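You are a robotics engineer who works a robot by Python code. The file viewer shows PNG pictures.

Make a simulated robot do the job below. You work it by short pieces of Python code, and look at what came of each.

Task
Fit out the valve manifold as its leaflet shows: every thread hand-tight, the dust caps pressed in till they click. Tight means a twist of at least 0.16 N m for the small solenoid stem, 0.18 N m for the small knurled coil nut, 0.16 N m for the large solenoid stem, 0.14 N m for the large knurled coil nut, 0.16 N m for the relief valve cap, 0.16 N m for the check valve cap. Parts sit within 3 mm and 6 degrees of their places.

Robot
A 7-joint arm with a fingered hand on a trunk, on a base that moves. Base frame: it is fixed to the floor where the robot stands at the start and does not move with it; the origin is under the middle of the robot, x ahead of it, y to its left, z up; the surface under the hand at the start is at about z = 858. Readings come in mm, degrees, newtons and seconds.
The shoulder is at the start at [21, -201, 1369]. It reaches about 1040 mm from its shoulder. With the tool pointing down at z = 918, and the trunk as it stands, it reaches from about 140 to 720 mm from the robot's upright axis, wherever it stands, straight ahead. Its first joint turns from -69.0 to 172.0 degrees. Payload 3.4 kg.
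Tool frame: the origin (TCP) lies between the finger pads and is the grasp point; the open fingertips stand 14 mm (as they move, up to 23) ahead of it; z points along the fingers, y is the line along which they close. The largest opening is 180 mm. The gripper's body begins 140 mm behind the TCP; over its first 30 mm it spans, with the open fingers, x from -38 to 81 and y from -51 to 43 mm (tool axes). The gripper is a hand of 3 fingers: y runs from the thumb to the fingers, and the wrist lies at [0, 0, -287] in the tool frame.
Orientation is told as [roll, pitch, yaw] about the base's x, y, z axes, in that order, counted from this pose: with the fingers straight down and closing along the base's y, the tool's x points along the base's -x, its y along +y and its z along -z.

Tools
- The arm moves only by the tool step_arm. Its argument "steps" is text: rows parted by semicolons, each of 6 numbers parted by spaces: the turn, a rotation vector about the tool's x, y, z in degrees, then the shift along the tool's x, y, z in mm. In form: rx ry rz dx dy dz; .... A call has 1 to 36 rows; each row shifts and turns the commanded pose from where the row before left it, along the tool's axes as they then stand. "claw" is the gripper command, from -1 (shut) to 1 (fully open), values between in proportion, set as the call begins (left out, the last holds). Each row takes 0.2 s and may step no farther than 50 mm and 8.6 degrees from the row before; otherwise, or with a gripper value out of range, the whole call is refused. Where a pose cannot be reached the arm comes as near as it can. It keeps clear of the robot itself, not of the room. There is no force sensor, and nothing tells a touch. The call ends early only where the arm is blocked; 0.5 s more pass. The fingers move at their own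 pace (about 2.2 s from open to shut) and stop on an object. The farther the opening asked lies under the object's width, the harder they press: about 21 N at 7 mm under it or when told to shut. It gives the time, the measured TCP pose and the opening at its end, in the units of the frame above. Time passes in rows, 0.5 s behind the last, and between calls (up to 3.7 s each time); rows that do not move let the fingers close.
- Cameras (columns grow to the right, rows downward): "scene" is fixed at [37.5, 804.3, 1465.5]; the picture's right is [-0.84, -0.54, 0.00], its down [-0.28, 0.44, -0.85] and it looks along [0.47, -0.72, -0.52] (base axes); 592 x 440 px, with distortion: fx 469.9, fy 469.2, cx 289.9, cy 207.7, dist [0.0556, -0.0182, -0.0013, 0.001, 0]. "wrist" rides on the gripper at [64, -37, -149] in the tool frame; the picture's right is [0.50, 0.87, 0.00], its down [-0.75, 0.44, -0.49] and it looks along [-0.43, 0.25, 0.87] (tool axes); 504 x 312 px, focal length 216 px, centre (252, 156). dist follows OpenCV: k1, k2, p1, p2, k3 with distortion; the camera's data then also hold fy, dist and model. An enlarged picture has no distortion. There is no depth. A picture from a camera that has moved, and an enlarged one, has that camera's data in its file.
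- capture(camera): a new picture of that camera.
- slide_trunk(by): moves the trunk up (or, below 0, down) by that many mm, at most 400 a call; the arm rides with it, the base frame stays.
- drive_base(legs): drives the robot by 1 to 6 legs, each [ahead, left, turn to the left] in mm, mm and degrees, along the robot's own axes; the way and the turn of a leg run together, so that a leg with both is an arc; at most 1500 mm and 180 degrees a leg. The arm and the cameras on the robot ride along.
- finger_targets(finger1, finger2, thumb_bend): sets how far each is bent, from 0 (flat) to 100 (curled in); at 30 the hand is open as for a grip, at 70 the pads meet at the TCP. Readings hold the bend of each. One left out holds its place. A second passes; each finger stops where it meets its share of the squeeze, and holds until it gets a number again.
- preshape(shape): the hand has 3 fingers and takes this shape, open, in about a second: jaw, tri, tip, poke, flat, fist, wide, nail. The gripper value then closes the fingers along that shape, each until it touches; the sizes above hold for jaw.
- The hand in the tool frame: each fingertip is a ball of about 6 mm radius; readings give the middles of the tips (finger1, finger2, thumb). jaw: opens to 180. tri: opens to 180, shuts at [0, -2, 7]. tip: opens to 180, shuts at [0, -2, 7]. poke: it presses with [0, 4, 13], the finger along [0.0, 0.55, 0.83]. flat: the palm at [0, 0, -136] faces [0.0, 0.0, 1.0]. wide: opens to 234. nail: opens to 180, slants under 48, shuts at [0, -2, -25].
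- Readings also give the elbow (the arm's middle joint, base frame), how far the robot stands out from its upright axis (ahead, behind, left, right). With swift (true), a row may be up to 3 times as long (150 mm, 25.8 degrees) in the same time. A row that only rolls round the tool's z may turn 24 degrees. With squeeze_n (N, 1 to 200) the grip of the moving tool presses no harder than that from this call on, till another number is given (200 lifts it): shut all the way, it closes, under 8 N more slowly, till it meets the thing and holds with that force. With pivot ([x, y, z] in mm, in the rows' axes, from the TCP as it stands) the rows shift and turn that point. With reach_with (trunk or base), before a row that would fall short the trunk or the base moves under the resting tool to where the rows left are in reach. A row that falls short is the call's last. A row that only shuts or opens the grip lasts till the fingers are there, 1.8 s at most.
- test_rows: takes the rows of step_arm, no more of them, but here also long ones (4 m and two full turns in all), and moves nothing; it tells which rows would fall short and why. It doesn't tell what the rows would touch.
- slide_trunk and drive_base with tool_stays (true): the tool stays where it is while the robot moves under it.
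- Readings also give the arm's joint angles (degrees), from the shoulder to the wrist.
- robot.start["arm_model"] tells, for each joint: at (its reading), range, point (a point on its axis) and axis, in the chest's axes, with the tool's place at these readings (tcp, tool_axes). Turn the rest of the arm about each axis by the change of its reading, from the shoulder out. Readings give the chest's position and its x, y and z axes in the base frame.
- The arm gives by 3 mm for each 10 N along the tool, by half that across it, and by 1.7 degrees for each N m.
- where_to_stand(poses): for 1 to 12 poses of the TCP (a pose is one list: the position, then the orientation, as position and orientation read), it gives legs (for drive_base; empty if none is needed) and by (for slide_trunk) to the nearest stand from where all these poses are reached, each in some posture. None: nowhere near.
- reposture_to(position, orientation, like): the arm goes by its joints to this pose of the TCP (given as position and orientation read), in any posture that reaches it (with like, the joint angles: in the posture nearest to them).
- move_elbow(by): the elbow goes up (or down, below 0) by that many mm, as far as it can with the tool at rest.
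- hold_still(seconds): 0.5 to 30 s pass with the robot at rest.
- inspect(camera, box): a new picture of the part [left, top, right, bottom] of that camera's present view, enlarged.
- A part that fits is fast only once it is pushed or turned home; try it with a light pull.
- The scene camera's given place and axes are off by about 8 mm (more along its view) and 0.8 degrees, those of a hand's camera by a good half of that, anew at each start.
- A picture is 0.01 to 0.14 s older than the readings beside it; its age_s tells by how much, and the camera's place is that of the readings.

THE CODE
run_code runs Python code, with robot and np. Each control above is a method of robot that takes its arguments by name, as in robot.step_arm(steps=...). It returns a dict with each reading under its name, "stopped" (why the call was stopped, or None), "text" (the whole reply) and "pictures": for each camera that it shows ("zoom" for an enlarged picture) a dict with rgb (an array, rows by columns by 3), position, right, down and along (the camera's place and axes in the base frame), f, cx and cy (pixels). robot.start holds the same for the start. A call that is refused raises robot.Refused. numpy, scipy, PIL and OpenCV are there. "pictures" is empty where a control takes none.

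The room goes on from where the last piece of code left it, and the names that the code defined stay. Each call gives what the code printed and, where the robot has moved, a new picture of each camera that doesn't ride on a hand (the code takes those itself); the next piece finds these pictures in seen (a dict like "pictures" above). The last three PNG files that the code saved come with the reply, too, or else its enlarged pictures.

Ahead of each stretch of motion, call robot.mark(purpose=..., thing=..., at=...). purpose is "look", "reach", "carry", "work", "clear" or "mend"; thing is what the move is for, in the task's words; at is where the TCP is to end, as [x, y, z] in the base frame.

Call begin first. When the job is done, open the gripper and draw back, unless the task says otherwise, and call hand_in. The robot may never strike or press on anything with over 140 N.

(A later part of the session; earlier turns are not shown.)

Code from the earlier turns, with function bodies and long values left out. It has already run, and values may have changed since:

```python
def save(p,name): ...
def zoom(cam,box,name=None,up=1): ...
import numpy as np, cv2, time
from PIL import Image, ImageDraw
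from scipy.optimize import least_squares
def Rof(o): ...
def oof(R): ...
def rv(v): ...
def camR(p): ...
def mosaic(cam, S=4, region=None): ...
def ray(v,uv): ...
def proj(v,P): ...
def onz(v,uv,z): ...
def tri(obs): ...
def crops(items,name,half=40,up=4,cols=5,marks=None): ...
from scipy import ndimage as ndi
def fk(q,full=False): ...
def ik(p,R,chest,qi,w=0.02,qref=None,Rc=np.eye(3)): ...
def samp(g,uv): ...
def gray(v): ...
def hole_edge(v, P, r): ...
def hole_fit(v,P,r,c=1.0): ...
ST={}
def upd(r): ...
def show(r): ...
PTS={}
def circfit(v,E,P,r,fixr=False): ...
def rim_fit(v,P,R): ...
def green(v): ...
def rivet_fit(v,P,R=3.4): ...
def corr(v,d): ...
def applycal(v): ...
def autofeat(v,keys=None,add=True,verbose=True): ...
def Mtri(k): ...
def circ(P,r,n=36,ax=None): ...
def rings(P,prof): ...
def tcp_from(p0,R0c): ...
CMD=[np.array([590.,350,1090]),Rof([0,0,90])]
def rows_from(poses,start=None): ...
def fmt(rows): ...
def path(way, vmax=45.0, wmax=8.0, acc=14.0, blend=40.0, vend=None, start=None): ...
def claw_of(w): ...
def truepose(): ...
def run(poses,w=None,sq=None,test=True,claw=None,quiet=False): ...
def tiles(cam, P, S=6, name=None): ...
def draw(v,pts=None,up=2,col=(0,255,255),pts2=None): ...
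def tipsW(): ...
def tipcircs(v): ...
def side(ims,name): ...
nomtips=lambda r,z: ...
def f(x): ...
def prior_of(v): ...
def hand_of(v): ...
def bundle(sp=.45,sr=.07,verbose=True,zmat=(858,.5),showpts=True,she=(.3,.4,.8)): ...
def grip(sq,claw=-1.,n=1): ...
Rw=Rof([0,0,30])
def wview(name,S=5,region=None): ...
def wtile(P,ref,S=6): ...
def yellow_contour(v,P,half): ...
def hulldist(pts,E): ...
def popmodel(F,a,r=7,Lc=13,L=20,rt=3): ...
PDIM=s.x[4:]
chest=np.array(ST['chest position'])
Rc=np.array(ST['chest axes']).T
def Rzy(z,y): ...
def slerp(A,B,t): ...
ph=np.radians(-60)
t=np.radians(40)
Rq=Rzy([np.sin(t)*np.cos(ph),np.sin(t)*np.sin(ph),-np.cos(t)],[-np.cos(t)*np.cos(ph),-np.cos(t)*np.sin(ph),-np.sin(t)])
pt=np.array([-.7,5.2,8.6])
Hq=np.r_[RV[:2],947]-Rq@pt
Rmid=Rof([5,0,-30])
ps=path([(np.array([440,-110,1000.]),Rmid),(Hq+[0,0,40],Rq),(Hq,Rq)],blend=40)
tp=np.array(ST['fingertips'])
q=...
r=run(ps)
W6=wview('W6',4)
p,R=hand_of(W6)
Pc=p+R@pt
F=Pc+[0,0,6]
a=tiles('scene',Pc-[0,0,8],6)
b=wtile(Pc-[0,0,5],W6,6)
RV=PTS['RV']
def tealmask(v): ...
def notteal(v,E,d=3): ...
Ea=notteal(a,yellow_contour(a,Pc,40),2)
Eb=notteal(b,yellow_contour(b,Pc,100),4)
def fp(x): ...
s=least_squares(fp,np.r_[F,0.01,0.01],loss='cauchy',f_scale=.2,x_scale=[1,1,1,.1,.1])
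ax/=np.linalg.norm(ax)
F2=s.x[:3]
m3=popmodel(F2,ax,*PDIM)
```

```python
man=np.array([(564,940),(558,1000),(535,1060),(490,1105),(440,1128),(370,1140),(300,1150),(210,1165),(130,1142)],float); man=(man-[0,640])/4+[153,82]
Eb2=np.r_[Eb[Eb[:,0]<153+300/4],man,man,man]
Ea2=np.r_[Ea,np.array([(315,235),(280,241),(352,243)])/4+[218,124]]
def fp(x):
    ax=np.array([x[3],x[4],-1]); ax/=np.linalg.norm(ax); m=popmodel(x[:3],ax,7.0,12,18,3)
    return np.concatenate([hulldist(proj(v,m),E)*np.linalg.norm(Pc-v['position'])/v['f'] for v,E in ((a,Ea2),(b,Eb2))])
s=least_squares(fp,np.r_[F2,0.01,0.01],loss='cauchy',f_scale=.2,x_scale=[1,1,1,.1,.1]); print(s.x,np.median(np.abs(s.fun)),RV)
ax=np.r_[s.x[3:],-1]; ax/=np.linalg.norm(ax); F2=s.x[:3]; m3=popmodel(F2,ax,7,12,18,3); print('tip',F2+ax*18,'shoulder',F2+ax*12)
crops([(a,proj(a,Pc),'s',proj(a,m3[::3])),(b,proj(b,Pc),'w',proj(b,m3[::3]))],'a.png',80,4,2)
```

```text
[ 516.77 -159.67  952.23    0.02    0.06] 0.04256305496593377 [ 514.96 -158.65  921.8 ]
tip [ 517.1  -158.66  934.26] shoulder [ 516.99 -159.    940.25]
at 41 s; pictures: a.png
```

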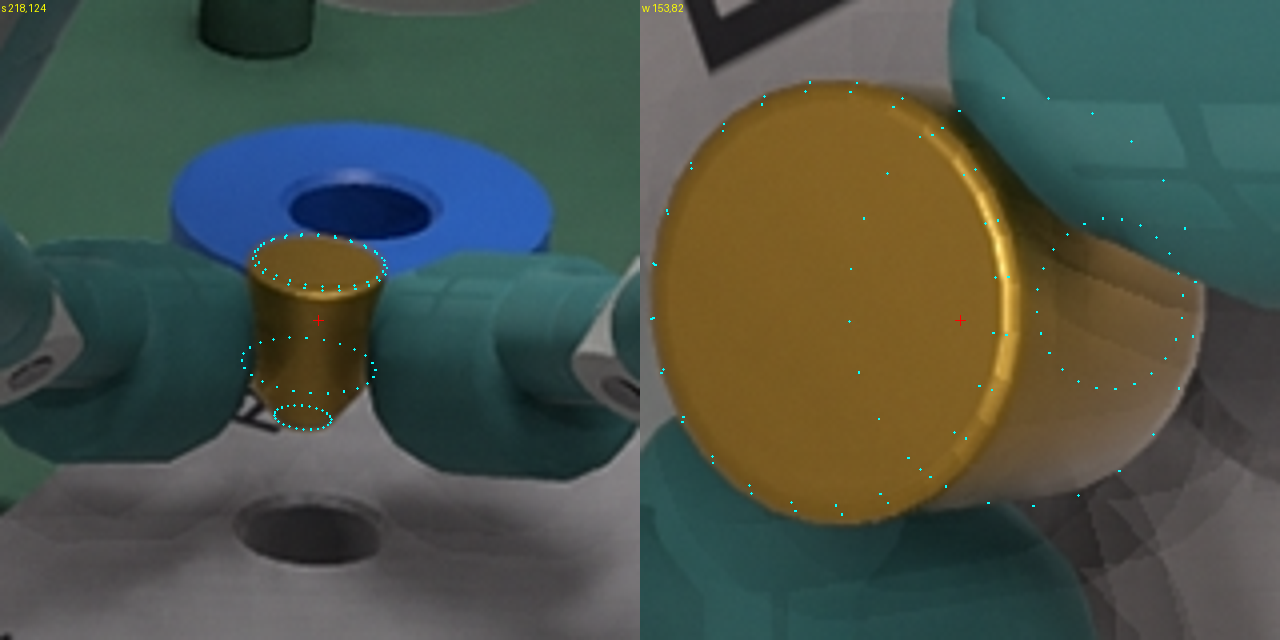

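```python
d=np.array([-1.9,.25,0])
r=run(path([(CMD[0]+d+[0,0,-6],Rq),(CMD[0]+d+[0,0,-15.6],Rq)],blend=4,vmax=8,acc=4))
F3=F2+d+[0,0,-15.6]; m3=popmodel(F3,np.array([.02,.01,-1]),7,12,18,3); Pc=F3-[0,0,6]
a=tiles('scene',Pc,6); b=tiles('wrist',Pc,6)
crops([(a,proj(a,Pc),'s',proj(a,m3[::4])),(b,proj(b,Pc),'w',proj(b,np.r_[m3[::4],circ(RV,8.45)]))],'a.png',100,4,2)
```

```text
stopped: None | t 41.9 pos [513.5, -157.8, 939.8] ori [-40.2, 0.0, 30.1] w 87.4 q [31.0, 80.9, -52.5, 117.6, -147.9, 82.8, 104.2] tips [[11.1, 6.0, 9.1], [-12.6, 4.4, 8.2], [-0.2, -97.1, 7.8]]
["joints allow a turn about the tool's z of: [70.0, -280.0]"]
  true [ 512.55 -159.88  939.94] [-40.34   0.12  30.14] true-cmd [ 0.74 -2.15 -1.39] [-0.35 -0.07  0.14]
at 42 s; pictures: scene, a.png
```

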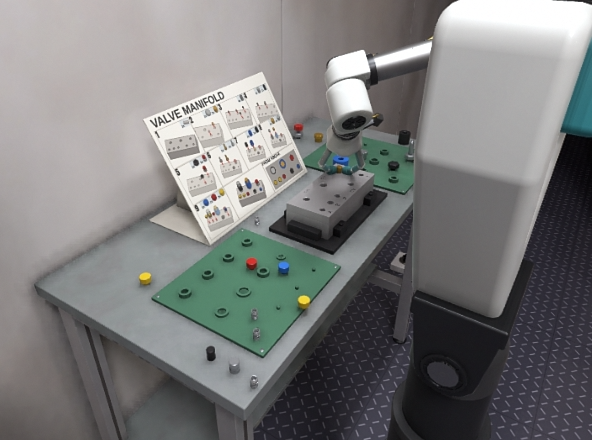

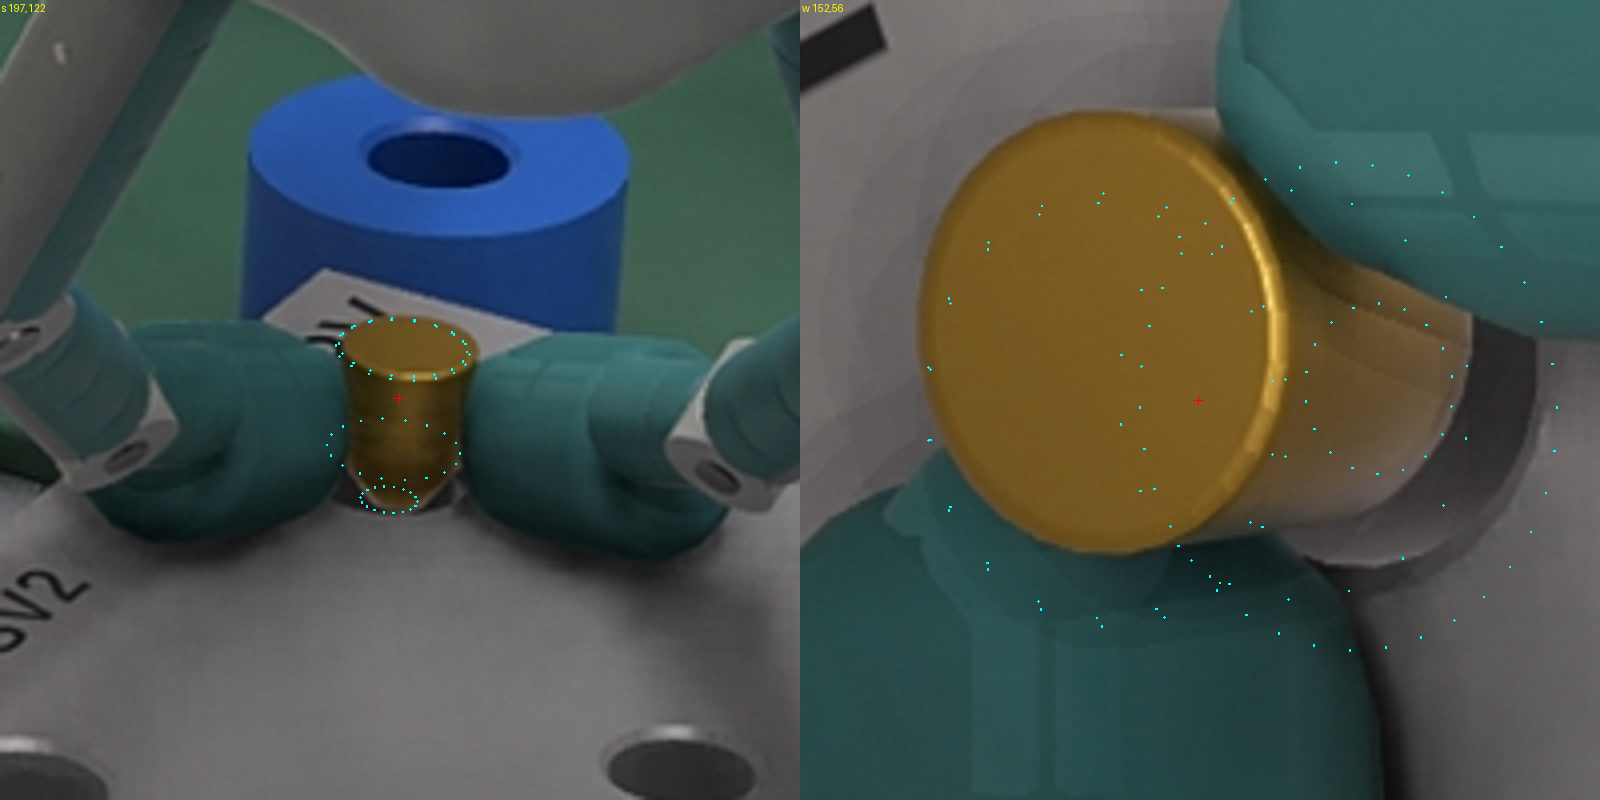

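```python
robot.mark(purpose='clear',thing='relief valve poppet',at=[float(x) for x in CMD[0]])
r=upd(robot.finger_targets(finger1=64,finger2=64)); show(r); print(r['bend'])
a=tiles('scene',Pc,6); b=tiles('wrist',Pc,5)
side([draw(a,None,1.3),draw(b,None,1.5)],'a.png')
```

```text
stopped: None | t 43.3 pos [512.5, -157.3, 941.5] ori [-40.3, 0.0, 30.1] w 93.2 q [31.0, 80.9, -52.4, 117.6, -147.9, 82.9, 104.1] tips [[16.6, 10.3, 8.1], [-17.4, 8.8, 7.8], [-0.2, -97.1, 7.8]]
[64.0, 64.0, 28.0]
at 43 s; pictures: scene, a.png
```

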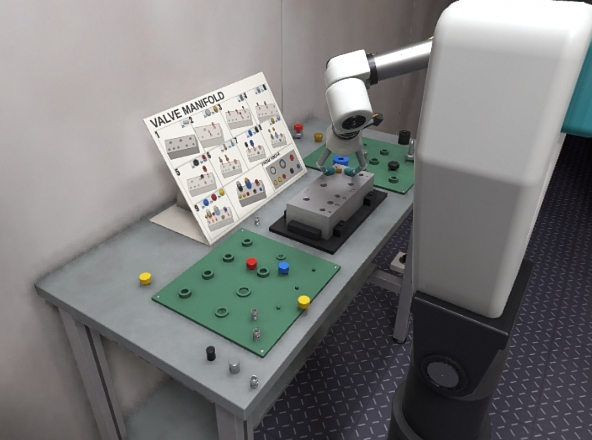

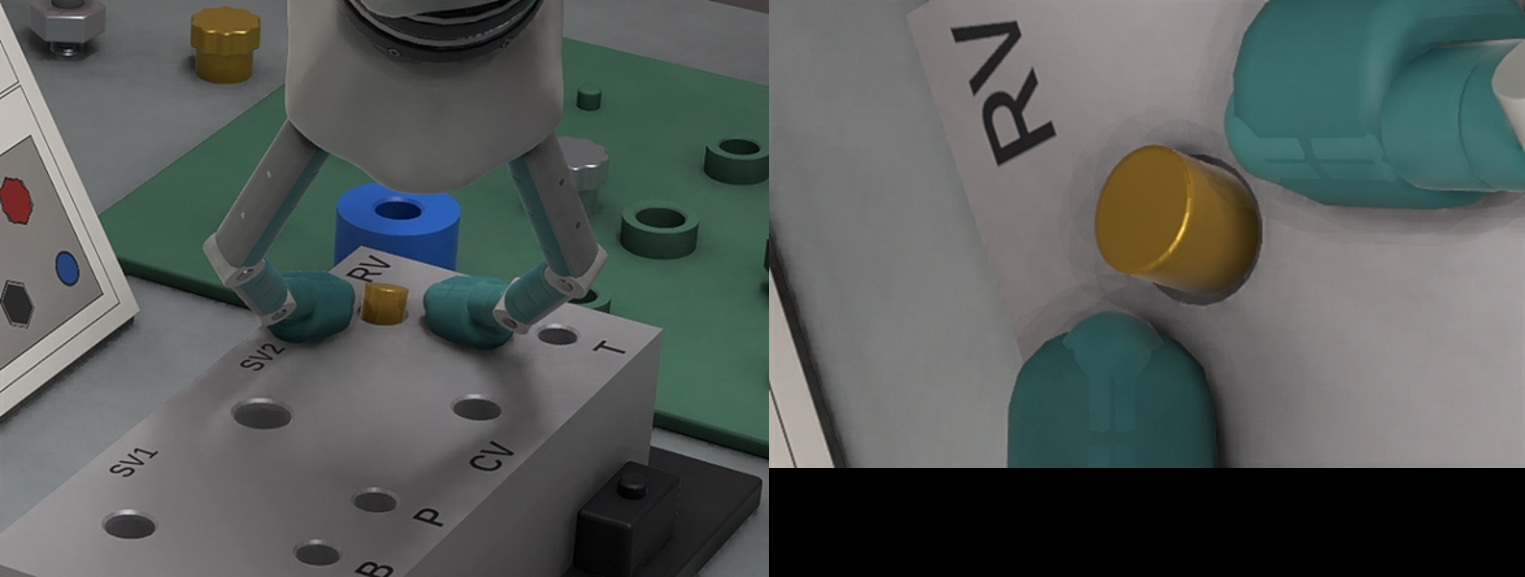

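```python
r=upd(robot.hold_still(seconds=0.5)); show(r)
W7=wview('W7',4,(130,20,400,260)); autofeat(W7)
a=tiles('scene',Pc,6); b=wtile(Pc,W7,6)
crops([(a,proj(a,RV+[0,0,4]),'s',proj(a,circ(RV,8.45))),(b,proj(b,RV+[0,0,4]),'w',proj(b,circ(RV,8.45)))],'a.png',100,4,2)
```

```text
stopped: None | t 43.8 pos [513.8, -157.0, 941.3] ori [-40.2, 0.0, 30.1] w 91.5 q [31.0, 80.9, -52.4, 117.6, -147.9, 82.9, 104.1] tips [[15.3, 8.8, 7.6], [-15.5, 8.6, 8.5], [-0.2, -97.1, 7.8]]
RV False [-1.68 -6.67] r 9.10 sd 0.12 n 30
T True [ 0.17 -2.99] r 7.31 sd 0.03 n 72
SV2 True [-0.48 -3.32] r 9.89 sd 0.09 n 56
CV False [-0.44 -3.62] r 8.38 sd 0.03 n 33
r4 True [ 0.73 -1.72] r 3.88 sd 0.18 n 45
at 44 s; pictures: scene, a.png
```

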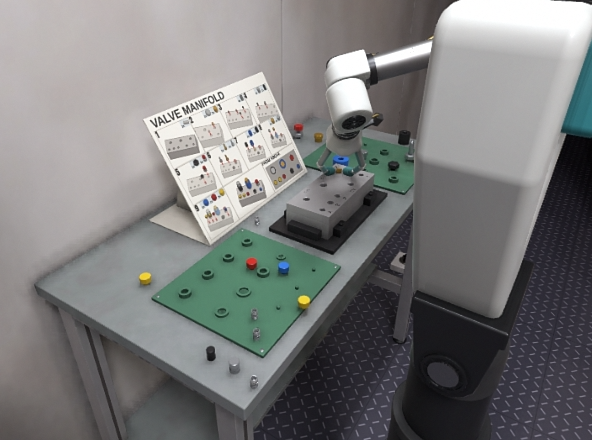

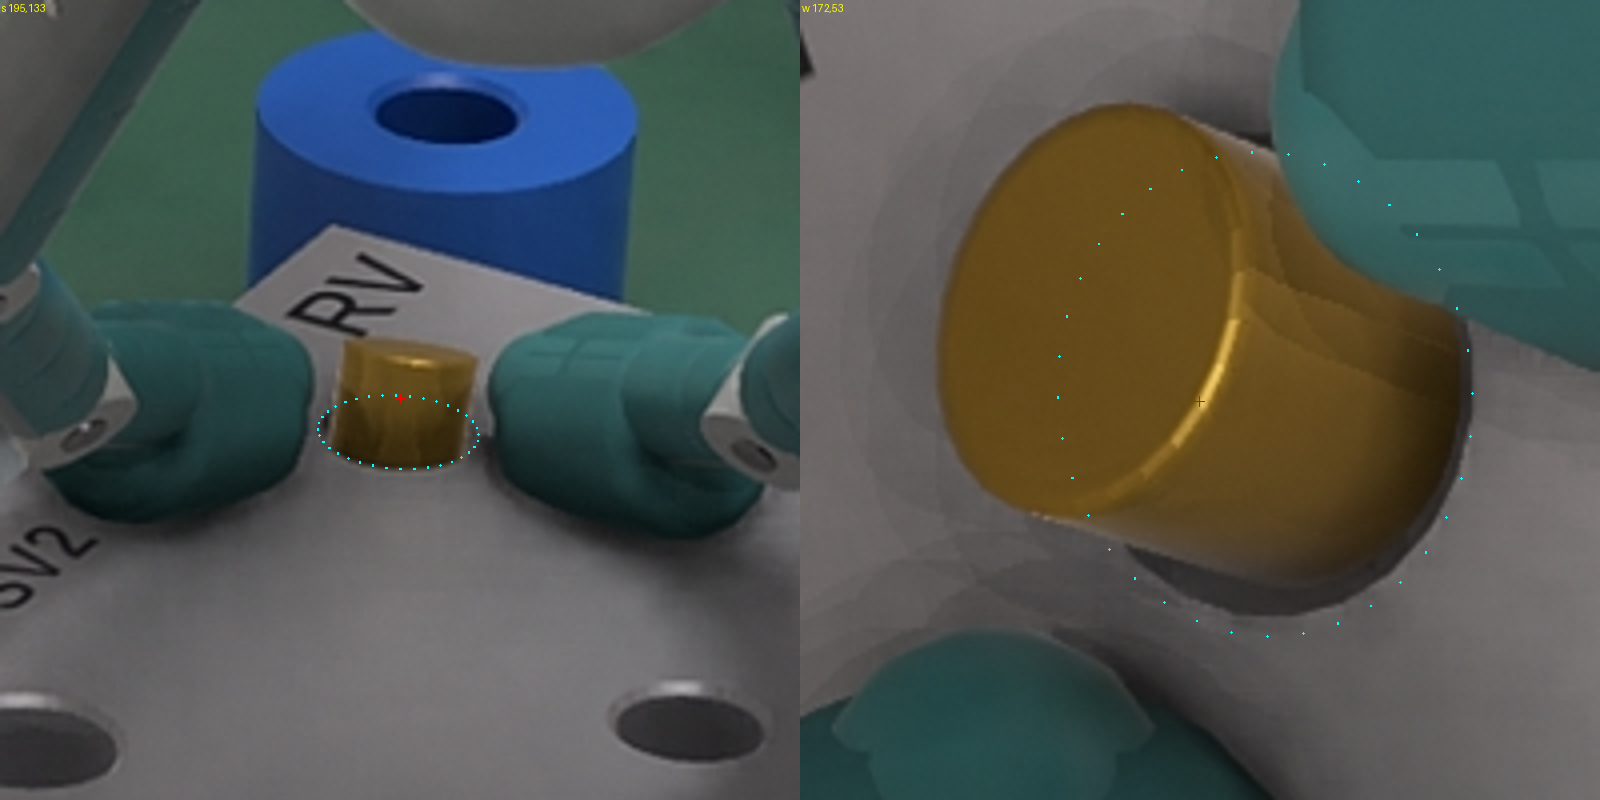

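```python
robot.mark(purpose='mend',thing='relief valve poppet',at=[515,-158.7,936.5])
r=run(path([(CMD[0]+[0,0,18],slerp(Rq,Rw,.15)),(np.r_[RV[:2],964],Rw)],blend=10,vmax=32,wmax=6,acc=10),w=36)
r=run(path([(np.r_[RV[:2],936.8],Rw)],vmax=14,acc=7))
W8=wview('W8',4,(130,20,400,260)); autofeat(W8); bundle(showpts=False); print(hand_of(W8)[0],PTS['RV']); RV=PTS['RV']
a=tiles('scene',RV+[0,0,10],6); b=wtile(RV,W8,4)
side([draw(a,tipcircs(a),1.3),draw(b,tipcircs(b),1.5,pts2=circ(RV,8.45))],'a.png')
```

```text
stopped: None | t 47.1 pos [515.4, -158.2, 962.8] ori [-0.2, 0.2, 30.0] w 36.3 q [36.2, 81.8, -45.7, 87.0, -96.9, 80.3, 63.3] tips [[20.7, 12.3, 6.8], [-20.7, 12.6, 6.4], [0.2, -24.3, 6.6]]
["joints allow a turn about the tool's z of: [110.0, -230.0]"]
  true [ 514.96 -158.08  961.77] [-0.31  0.12 29.98] true-cmd [ 0.    0.57 -2.23] [-0.33 -0.05 -0.02]
stopped: None | t 48.3 pos [515.2, -157.4, 936.0] ori [-0.2, 0.2, 30.0] w 36.3 q [34.5, 80.6, -46.7, 85.8, -97.6, 77.4, 63.0] tips [[20.7, 12.3, 6.8], [-20.7, 12.6, 6.4], [0.2, -24.3, 6.6]]
["joints allow a turn about the tool's z of: [110.0, -230.0]"]
  true [ 514.77 -157.77  937.62] [-0.17  0.15 30.01] true-cmd [-0.19  0.87  0.82] [-0.22  0.05  0.01]
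RV False [-4.64 -1.99] r 9.45 sd 0.13 n 33
T True [ 1.29 -0.33] r 7.32 sd 0.03 n 71
SV2 True [ 1.61 -0.22] r 9.84 sd 0.09 n 70
CV False [ 1.36 -0.49] r 8.39 sd 0.02 n 30
P True [ 1.55 -0.31] r 7.28 sd 0.07 n 71
B False [ 1.79 -0.27] r 7.33 sd 0.07 n 34
SV1 True [ 1.54 -0.36] r 8.35 sd 0.09 n 51
S0 rms px 0.09 max sp1 0.18 22 
W0 rms px 0.05 max r4 0.13 14 [-0.32  0.38  0.2   0.02  0.01  0.02]
W1 rms px 0.09 max sp4 0.24 13 [ 0.14 -0.51  0.32 -0.01 -0.04 -0.07]
W2 rms px 0.19 max ball 0.40 9 [-0.17  0.17 -0.24 -0.02  0.02  0.  ]
W3 rms px 0.24 max ball 0.36 2 [-0.05 -0.26  0.26 -0.03  0.02 -0.03]
W4 rms px 0.05 max SV2 0.11 5 [-0.3   0.4   0.09  0.02  0.    0.06]
W6 rms px 0.07 max T 0.11 3 [ 0.72 -0.44 -0.64 -0.04  0.01  0.02]
W7 rms px 0.07 max SV2 0.12 3 [ 0.04  0.4   0.11 -0.01 -0.01  0.05]
W8 rms px 0.06 max SV2 0.12 4 [ 0.1  -0.12  0.   -0.01 -0.01 -0.05]
cost 17.57380913981688 scene [ 6.16 -7.99 -1.5  -0.48 -0.23 -0.47] [0.9  0.63 0.74 0.03 0.05 0.03] 
wrist [ 0.29 -2.05  2.82 -0.4  -0.08 -0.29] [0.26 0.36 0.43 0.04 0.04 0.05]
[ 515.15 -158.12  936.81] [ 514.92 -158.77  921.89]
at 48 s; pictures: scene, a.png
```

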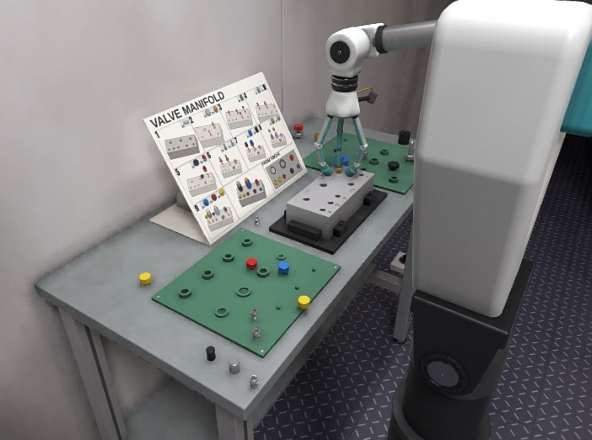

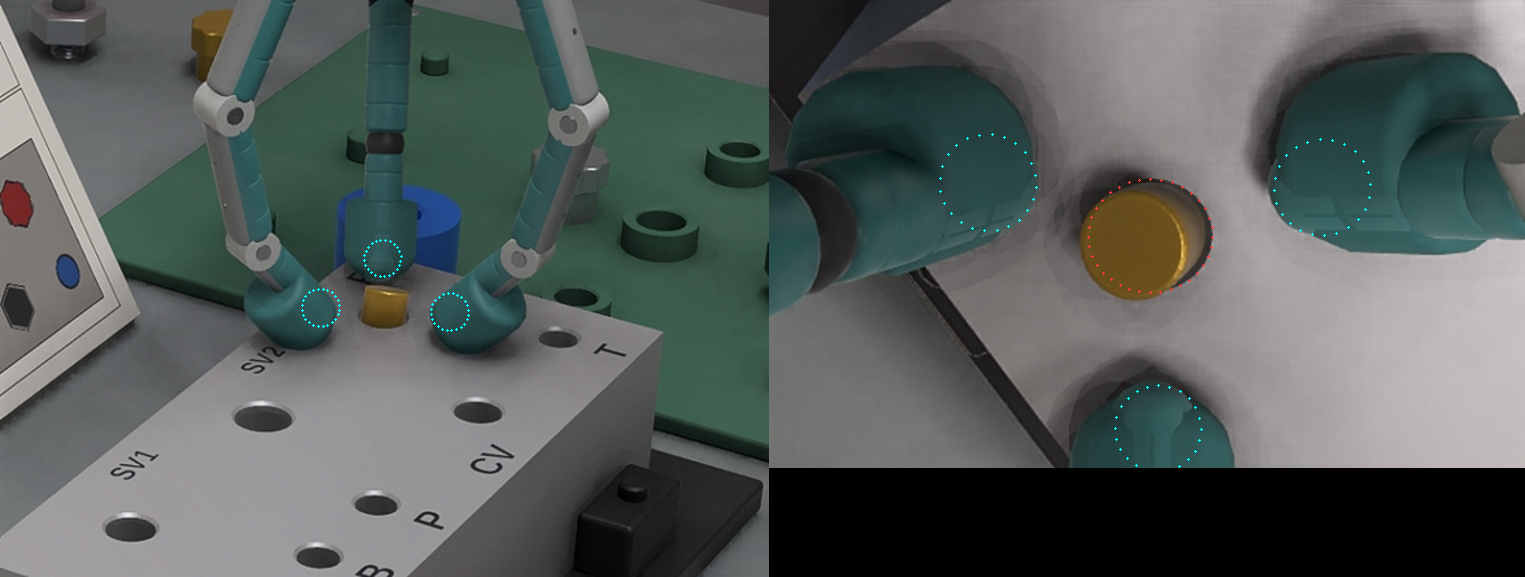

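```python
r=grip(5,claw_of(15),2)
a=tiles('scene',RV+[0,0,10],6); b=tiles('wrist',RV,4)
side([draw(a,None,1.3),draw(b,None,1.5)],'a.png')
```

```text
stopped: None | t 50.1 pos [515.7, -157.7, 937.6] ori [-0.3, 0.2, 30.0] w 16.6 q [34.5, 80.6, -46.7, 85.8, -97.7, 77.4, 63.1] tips [[9.4, 4.7, 4.9], [-8.4, 5.0, 5.3], [0.2, -13.7, 7.1]]
["joints allow a turn about the tool's z of: [110.0, -230.0]"]
  bend [68.0, 69.0, 66.0] true [ 516.   -159.65  937.18]
at 50 s; pictures: scene, a.png
```

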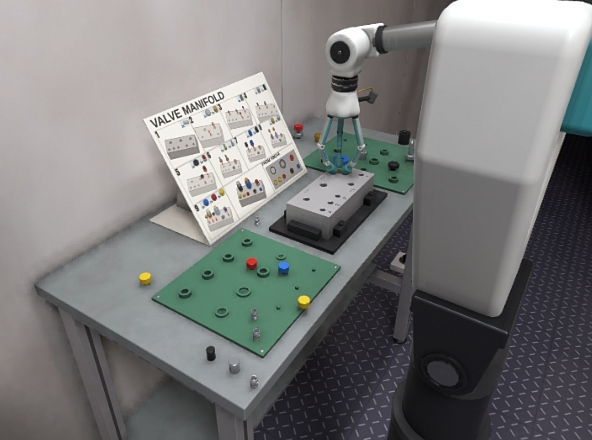

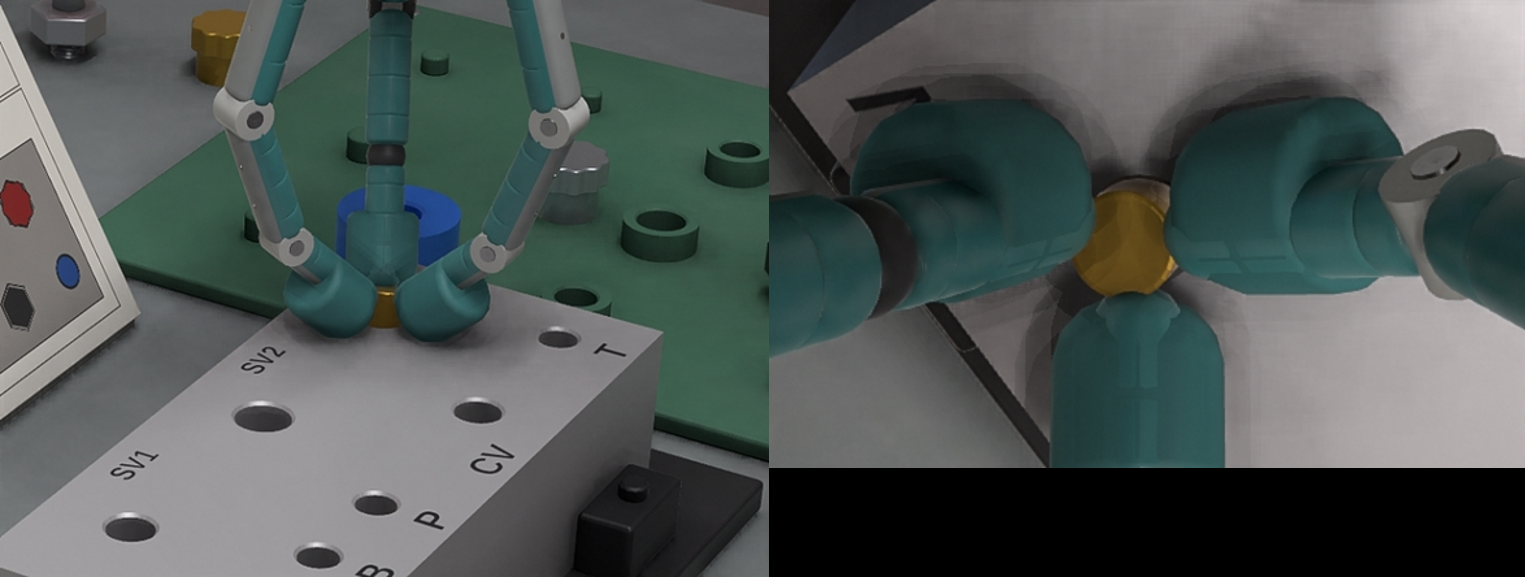

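```python
W9=wview('W9',4,(130,20,400,260)); autofeat(W9); bundle(verbose=False); print(hand_of(W9)[0],PTS['RV'])
a=tiles('scene',RV+[0,0,10],6); b=wtile(RV,W9,6)
s_=np.array([np.cos(np.radians(300)),np.sin(np.radians(300)),0]); up_=s_*np.sin(np.radians(19))+[0,0,np.cos(np.radians(19))]
F4=RV+up_*11.3-s_*.1; m4=popmodel(F4,-up_,7,12,18,3)
crops([(a,proj(a,RV+[0,0,4]),'s',proj(a,m4[:216:3])),(b,proj(b,RV+[0,0,4]),'w',proj(b,m4[:216:3]))],'a.png',100,4,2)
```

```text
T True [-0.53  2.08] r 7.34 sd 0.03 n 72
SV2 True [0.3  2.45] r 9.89 sd 0.08 n 67
SV1 True [0.66 2.59] r 8.40 sd 0.07 n 50
[ 515.37 -158.86  936.78] [ 514.96 -158.77  921.9 ]
at 50 s; pictures: a.png
```

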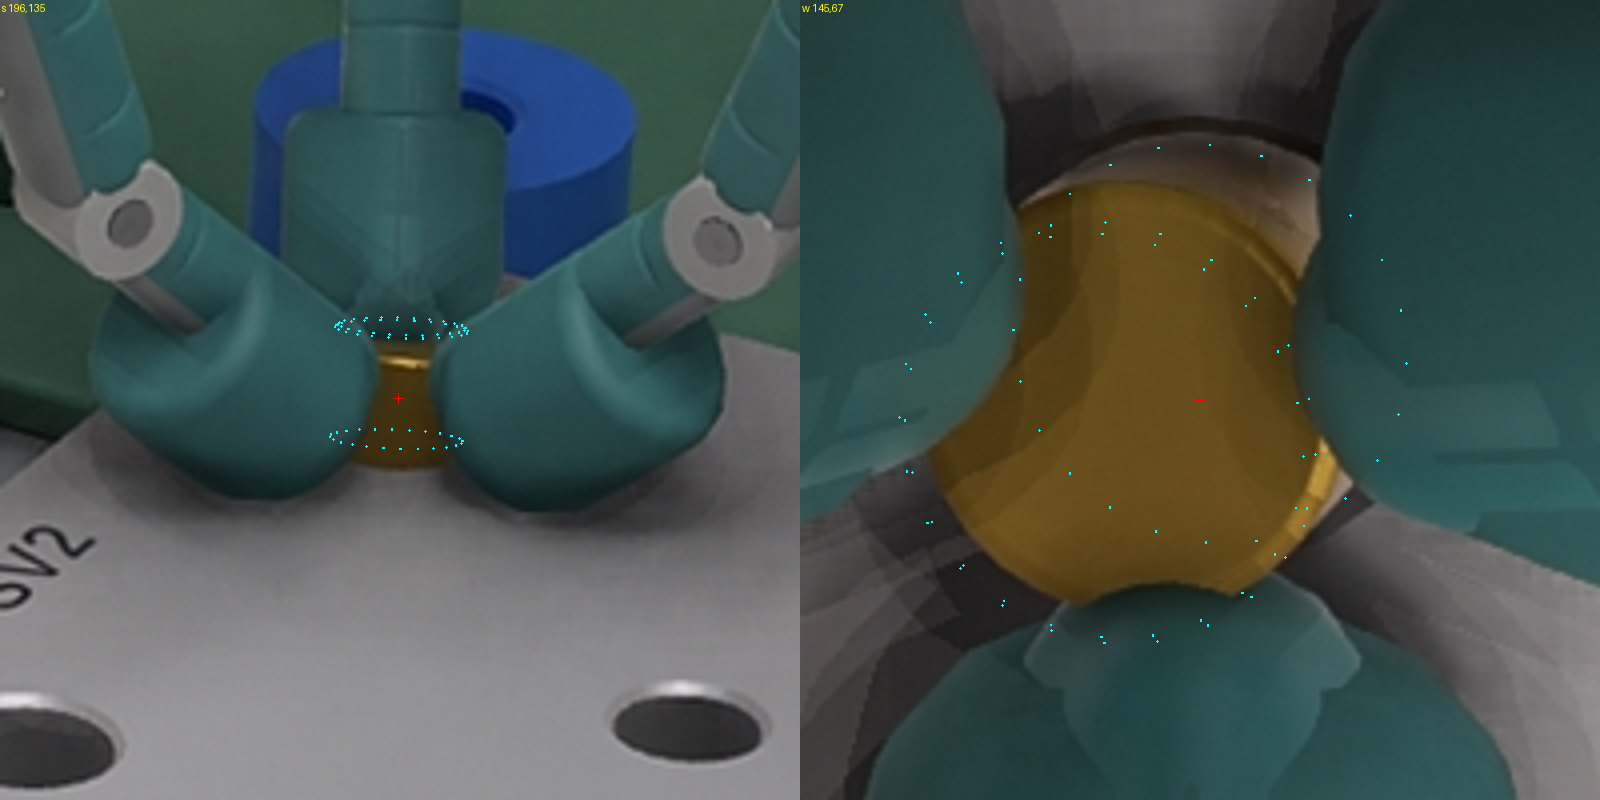

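```python
r=upd(robot.finger_targets(finger1=63,finger2=63)); show(r); print(r['bend'])
a=tiles('scene',RV+[0,0,10],6); b=tiles('wrist',RV,5)
side([draw(a,None,1.3),draw(b,None,1.5)],'a.png')
```

```text
stopped: None | t 51.4 pos [515.6, -157.2, 937.6] ori [-0.2, 0.2, 30.0] w 16.9 q [34.5, 80.6, -46.7, 85.8, -97.7, 77.5, 63.1] tips [[19.8, 11.6, 5.4], [-19.3, 10.8, 4.8], [0.5, -14.7, 7.7]]
[64.0, 64.0, 66.0]
at 51 s; pictures: scene, a.png
```

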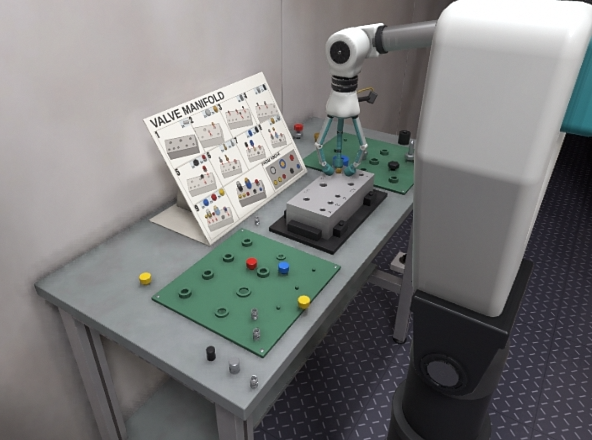

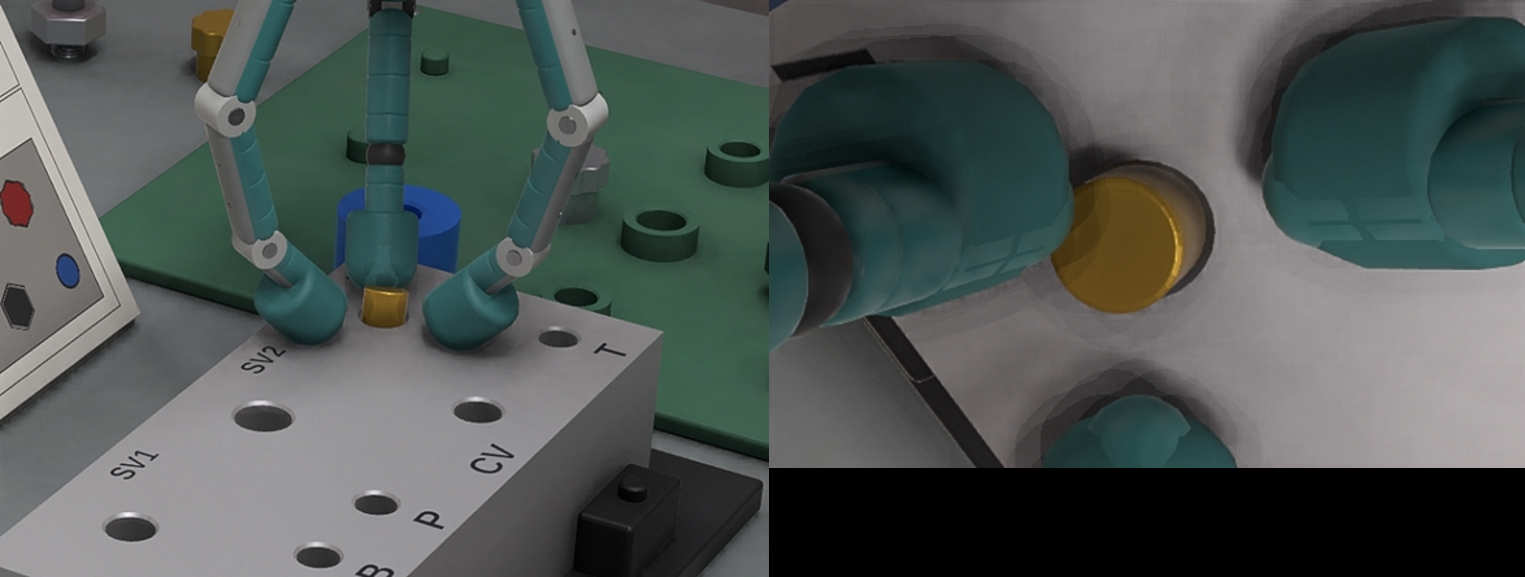

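```python
r=run([(CMD[0]-s_*1.25+[0,0,-.4],Rw),(CMD[0]-s_*2.6+[0,0,-.4],Rw)])
a=tiles('scene',RV+[0,0,10],6); b=tiles('wrist',RV,5)
side([draw(a,None,1.3),draw(b,None,1.5)],'a.png')
```

```text
stopped: None | t 52.1 pos [515.6, -157.0, 936.3] ori [-0.3, 0.2, 30.0] w 17.7 q [34.4, 80.7, -46.8, 86.1, -97.8, 77.3, 63.4] tips [[19.8, 11.6, 5.4], [-19.1, 11.1, 6.1], [0.6, -16.8, 6.8]]
["joints allow a turn about the tool's z of: [110.0, -230.0]"]
  true [ 514.06 -156.59  936.24] [-0.24  0.09 29.97] true-cmd [ 0.4  -0.2  -0.16] [-0.26 -0.04 -0.03]
at 52 s; pictures: scene, a.png
```

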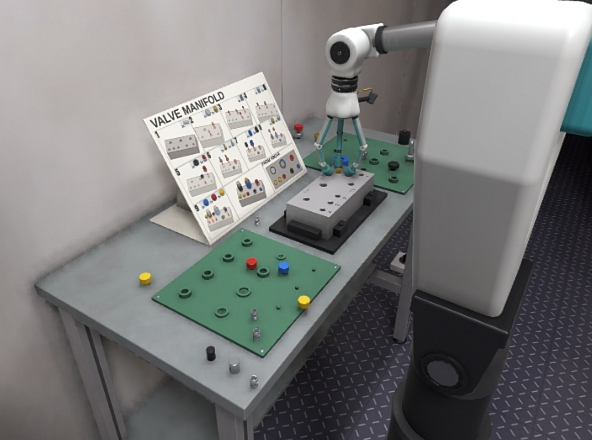

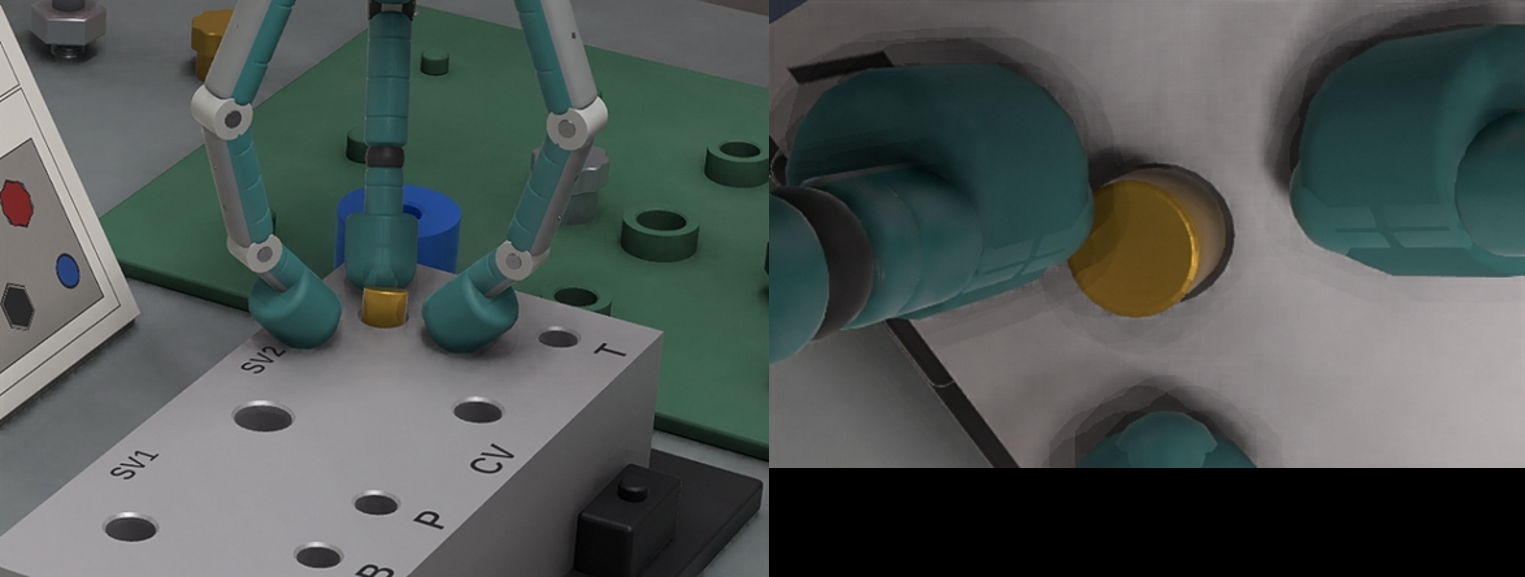

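```python
W10=wview('W10',4,(130,20,400,260)); autofeat(W10); bundle(verbose=False); RV=PTS['RV']; print(hand_of(W10)[0],RV)
a=tiles('scene',RV+[0,0,10],6); b=wtile(RV,W10,6)
im=Image.fromarray(a['rgb']); u=proj(a,RV+[0,0,4]).round().astype(int); print(u)
crops([(a,u,'s')],'a.png',32,16); crops([(b,proj(b,RV+[0,0,4]),'w',proj(b,circ(RV,8.45,72)))],'b.png',85,6)
```

```text
RV False [-1.53  2.34] r 9.29 sd 0.12 n 26
T True [3.55 2.18] r 7.33 sd 0.03 n 72
SV2 True [3.42 1.8 ] r 9.87 sd 0.08 n 71
CV False [3.53 1.67] r 8.41 sd 0.08 n 28
P True [3.68 1.78] r 7.29 sd 0.08 n 67
B False [3.64 1.78] r 7.31 sd 0.08 n 33
SV1 True [3.35 1.77] r 8.38 sd 0.08 n 50
[ 514.8  -157.23  936.12] [ 514.9  -158.75  921.97]
[296 235]
at 52 s; pictures: a.png, b.png
```

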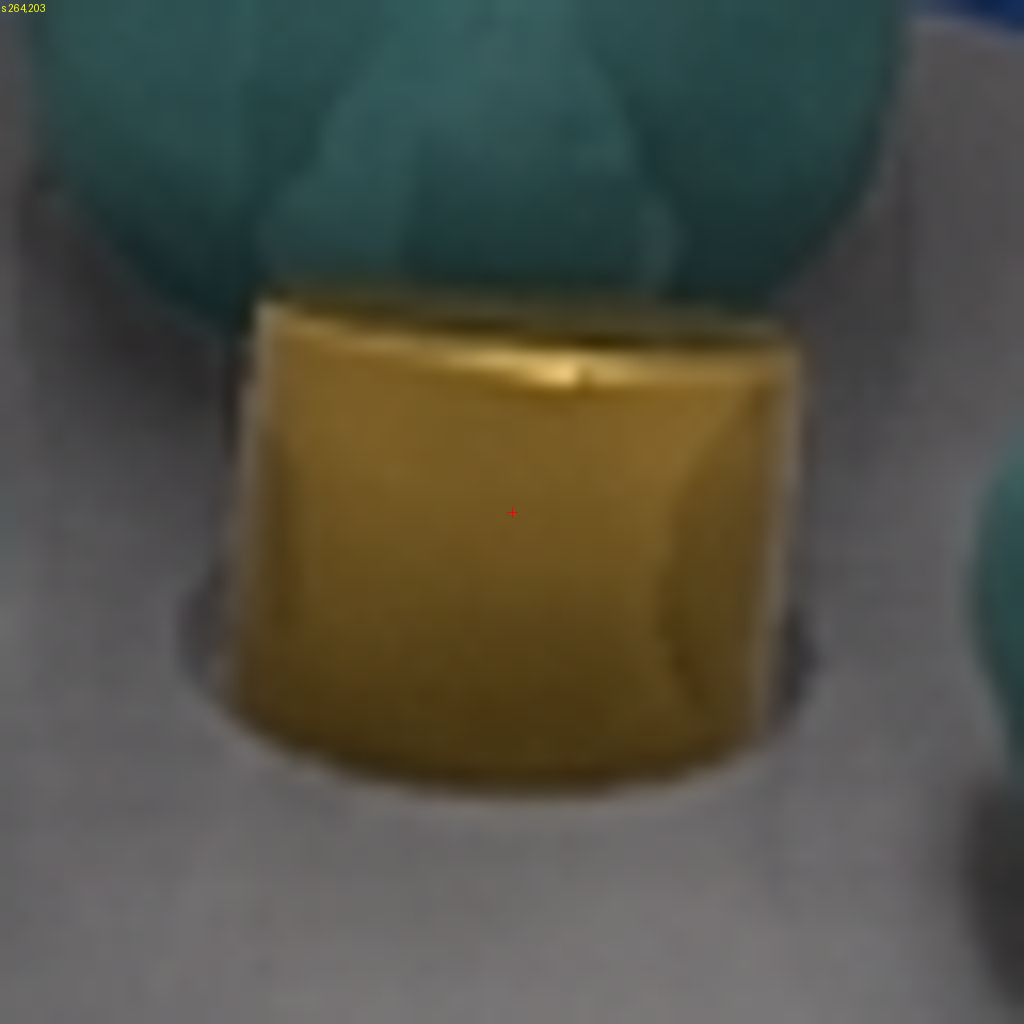

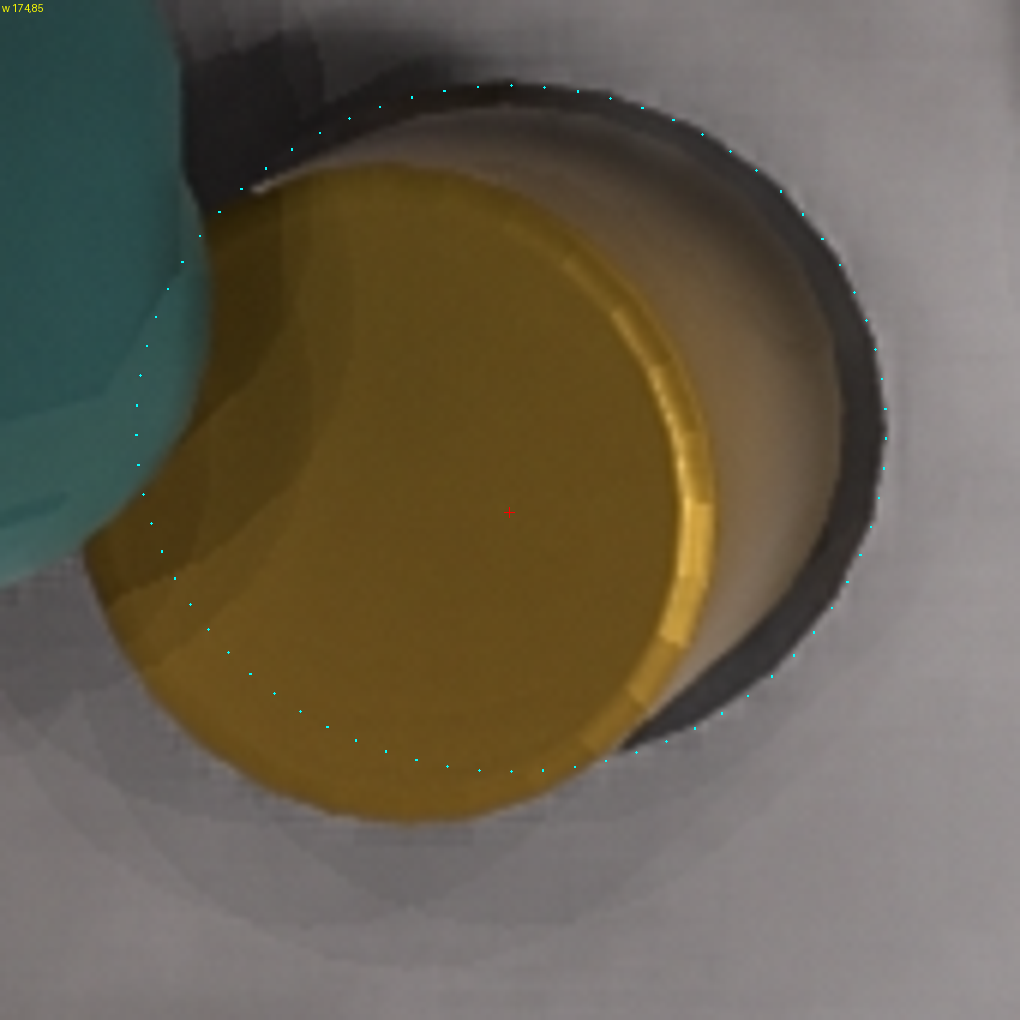

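```python
ea=np.array([(255,305),(240,480),(225,660),(803,345),(792,530),(778,690),(400,298),(530,300),(680,315)],float)/16+[264,203]
eb=np.array([(85,548),(110,620),(160,700),(250,780),(330,812),(420,824),(520,803),(600,760),(680,695),(760,625),(820,550),(842,430),(825,310),(760,205),(660,138),(540,110),(430,118),(330,153),(255,187)],float)/6+[174,85]
ebt=np.array([(380,165),(480,177),(570,230),(650,310),(700,410),(715,510),(697,630),(650,715)],float)/6+[174,85]
def fp(x):
    ax=np.array([x[3],x[4],-1]); ax/=np.linalg.norm(ax); m=popmodel(x[:3],ax,7.0,12,18,3); m[:72]=circ(x[:3],6.4,72,ax); m[72:144]=circ(x[:3]+ax*.6,7,72,ax)
    return np.r_[hulldist(proj(a,m[:216]),ea)*.4*2,hulldist(proj(b,m[:216]),eb)*.135,hulldist(proj(b,m[:144]),ebt)*.135]
s=least_squares(fp,np.r_[RV+up_*10,-up_[:2]],x_scale=[1,1,1,.1,.1]); print(s.x,s.fun)
ax=np.r_[s.x[3:],-1]; ax/=np.linalg.norm(ax); F4=s.x[:3]; print('tilt',np.degrees(np.arccos(-ax[2])),'lean az',np.degrees(np.arctan2(-ax[1],-ax[0])),'top',F4-RV,'shoulder',F4+ax*12-RV)
c=circ(F4+ax*12,7,72,ax)-RV; rr=np.hypot(c[:,0],c[:,1]); print('shoulder pts',[(round(np.degrees(np.arctan2(p[1],p[0]))),round(x,1),round(p[2],1)) for p,x in zip(c[::6],rr[::6])])
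c=circ(F4,7,72,ax)-RV; print('rim low/high',c[c[:,2].argmin()],c[c[:,2].argmax()])
```

```text
[ 516.08 -161.96  930.05   -0.16    0.39] [ 0.61  0.49  0.36  0.63  0.59  0.7  -0.61 -0.26 -0.17  0.34  0.32  0.31  0.33  0.27  0.26  0.2   0.22 -0.03 -0.24 -0.1  -0.22 -0.13 -0.11 -0.19
 -0.1   0.27  0.34  0.25  0.12  0.23  0.13  0.19  0.23  0.24  0.31  0.34]
tilt 22.935638226396147 lean az -68.10446047584418 top [ 1.18 -3.21  8.08] shoulder [-0.56  1.13 -2.97]
shoulder pts [(-3, np.float64(6.1), np.float64(-4.6)), (-37, np.float64(5.4), np.float64(-5.5)), (-77, np.float64(5.2), np.float64(-5.7)), (-115, np.float64(5.8), np.float64(-5.2)), (-146, np.float64(6.6), np.float64(-4.1)), (-173, np.float64(7.3), np.float64(-2.7)), (161, np.float64(7.7), np.float64(-1.4)), (134, np.float64(7.7), np.float64(-0.5)), (107, np.float64(7.7), np.float64(-0.3)), (80, np.float64(7.6), np.float64(-0.8)), (54, np.float64(7.4), np.float64(-1.9)), (27, np.float64(6.9), np.float64(-3.3))]
rim low/high [ 3.47 -9.24  5.36] [-1.11  2.81 10.81]
at 52 s; pictures: none, as the robot has not moved
```

```python
R22=Rof([0,0,22])
tg=np.r_[RV[:2]+[3.52-.2,-9.0-.5],936.2]
r=run(path([(tg,R22)],vmax=8,wmax=5,acc=4))
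r=upd(robot.finger_targets(finger1=70,finger2=70)); show(r); print(r['bend']); ST['true']=truepose()
a=tiles('scene',RV+[0,0,10],6); b=tiles('wrist',RV,5)
side([draw(a,None,1.3),draw(b,None,1.5)],'a.png')
```

```text
stopped: None | t 53.4 pos [517.6, -167.6, 936.4] ori [0.1, 0.2, 22.0] w 15.5 q [34.7, 80.0, -46.4, 83.5, -97.3, 78.0, 69.1] tips [[19.8, 11.6, 5.4], [-19.1, 11.1, 6.1], [0.4, -12.4, 6.6]]
["joints allow a turn about the tool's z of: [100.0, -240.0]"]
  true [ 518.14 -166.24  936.  ] [ 0.24  0.23 21.86] true-cmd [-0.08  2.01 -0.2 ] [ 0.14  0.3  -0.14]
stopped: None | t 54.7 pos [518.1, -166.8, 938.4] ori [0.1, 0.2, 22.0] w 9.3 q [34.8, 80.0, -46.3, 83.4, -97.2, 78.1, 69.1] tips [[13.3, 6.8, 8.9], [-13.3, 7.2, 8.4], [0.4, -12.4, 6.6]]
[66.0, 66.0, 66.0]
at 55 s; pictures: scene, a.png
```

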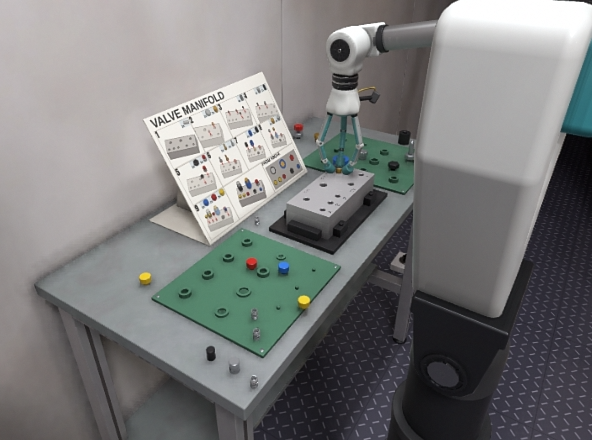

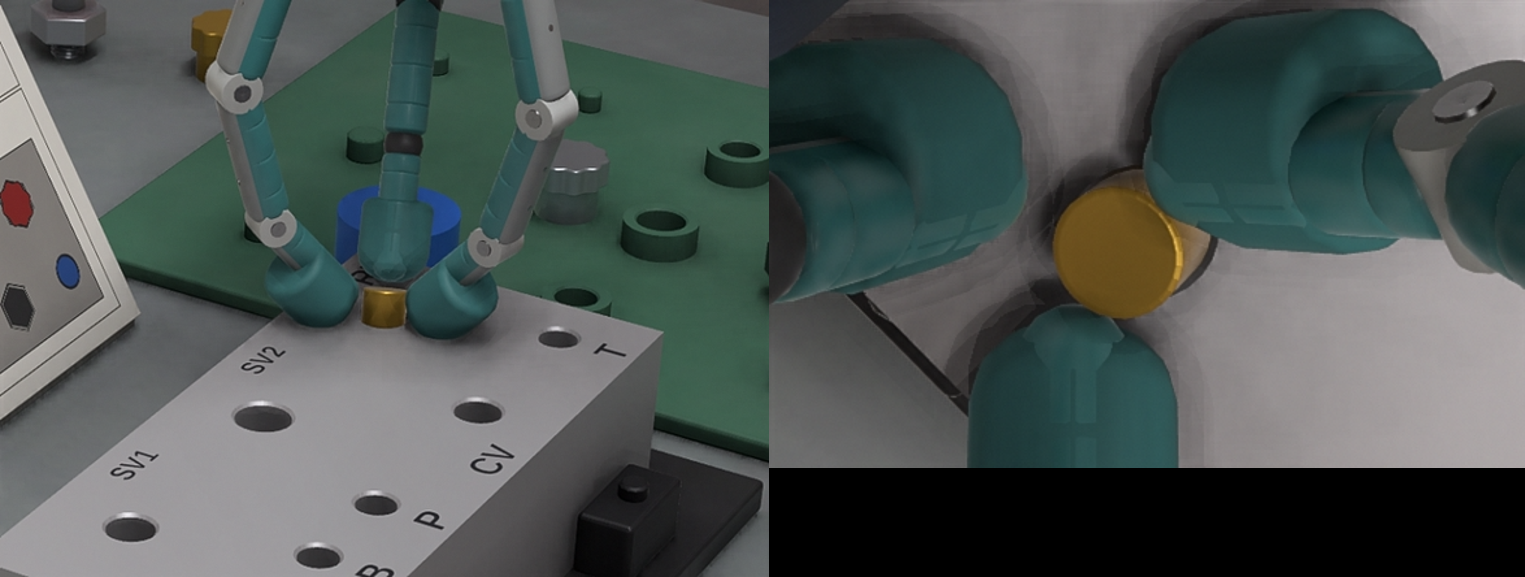

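```python
r=upd(robot.hold_still(seconds=0.6)); show(r); print(r['bend'])
W11=wview('W11',4,(130,20,400,260)); autofeat(W11,verbose=False); bundle(verbose=False); RV=PTS['RV']; print(hand_of(W11)[0],RV,CMD[0])
ST['true']=hand_of(W11); print(tipsW()-RV)
a=tiles('scene',RV+[0,0,10],6); b=wtile(RV,W11,6); m4=popmodel(F4,ax,7.2,12,18,3)
crops([(a,proj(a,RV+[0,0,4]),'s',proj(a,m4[:216:3])),(b,proj(b,RV+[0,0,4]),'w',proj(b,np.r_[m4[:216:3],tipcircs(b)]))],'a.png',100,4,2)
```

```text
stopped: None | t 55.3 pos [518.2, -166.9, 938.3] ori [0.1, 0.2, 22.0] w 8.9 q [34.8, 80.0, -46.3, 83.3, -97.2, 78.2, 69.0] tips [[13.3, 6.8, 8.9], [-13.3, 7.2, 8.4], [0.4, -12.4, 6.6]]
[66.0, 66.0, 66.0]
[ 518.21 -166.89  937.97] [ 514.91 -158.76  921.9 ] [ 518.22 -168.25  936.2 ]
[[-11.6   -6.75   7.21]
 [ 12.94   3.52   7.66]
 [  7.53 -19.77   9.44]]
at 55 s; pictures: scene, a.png
```

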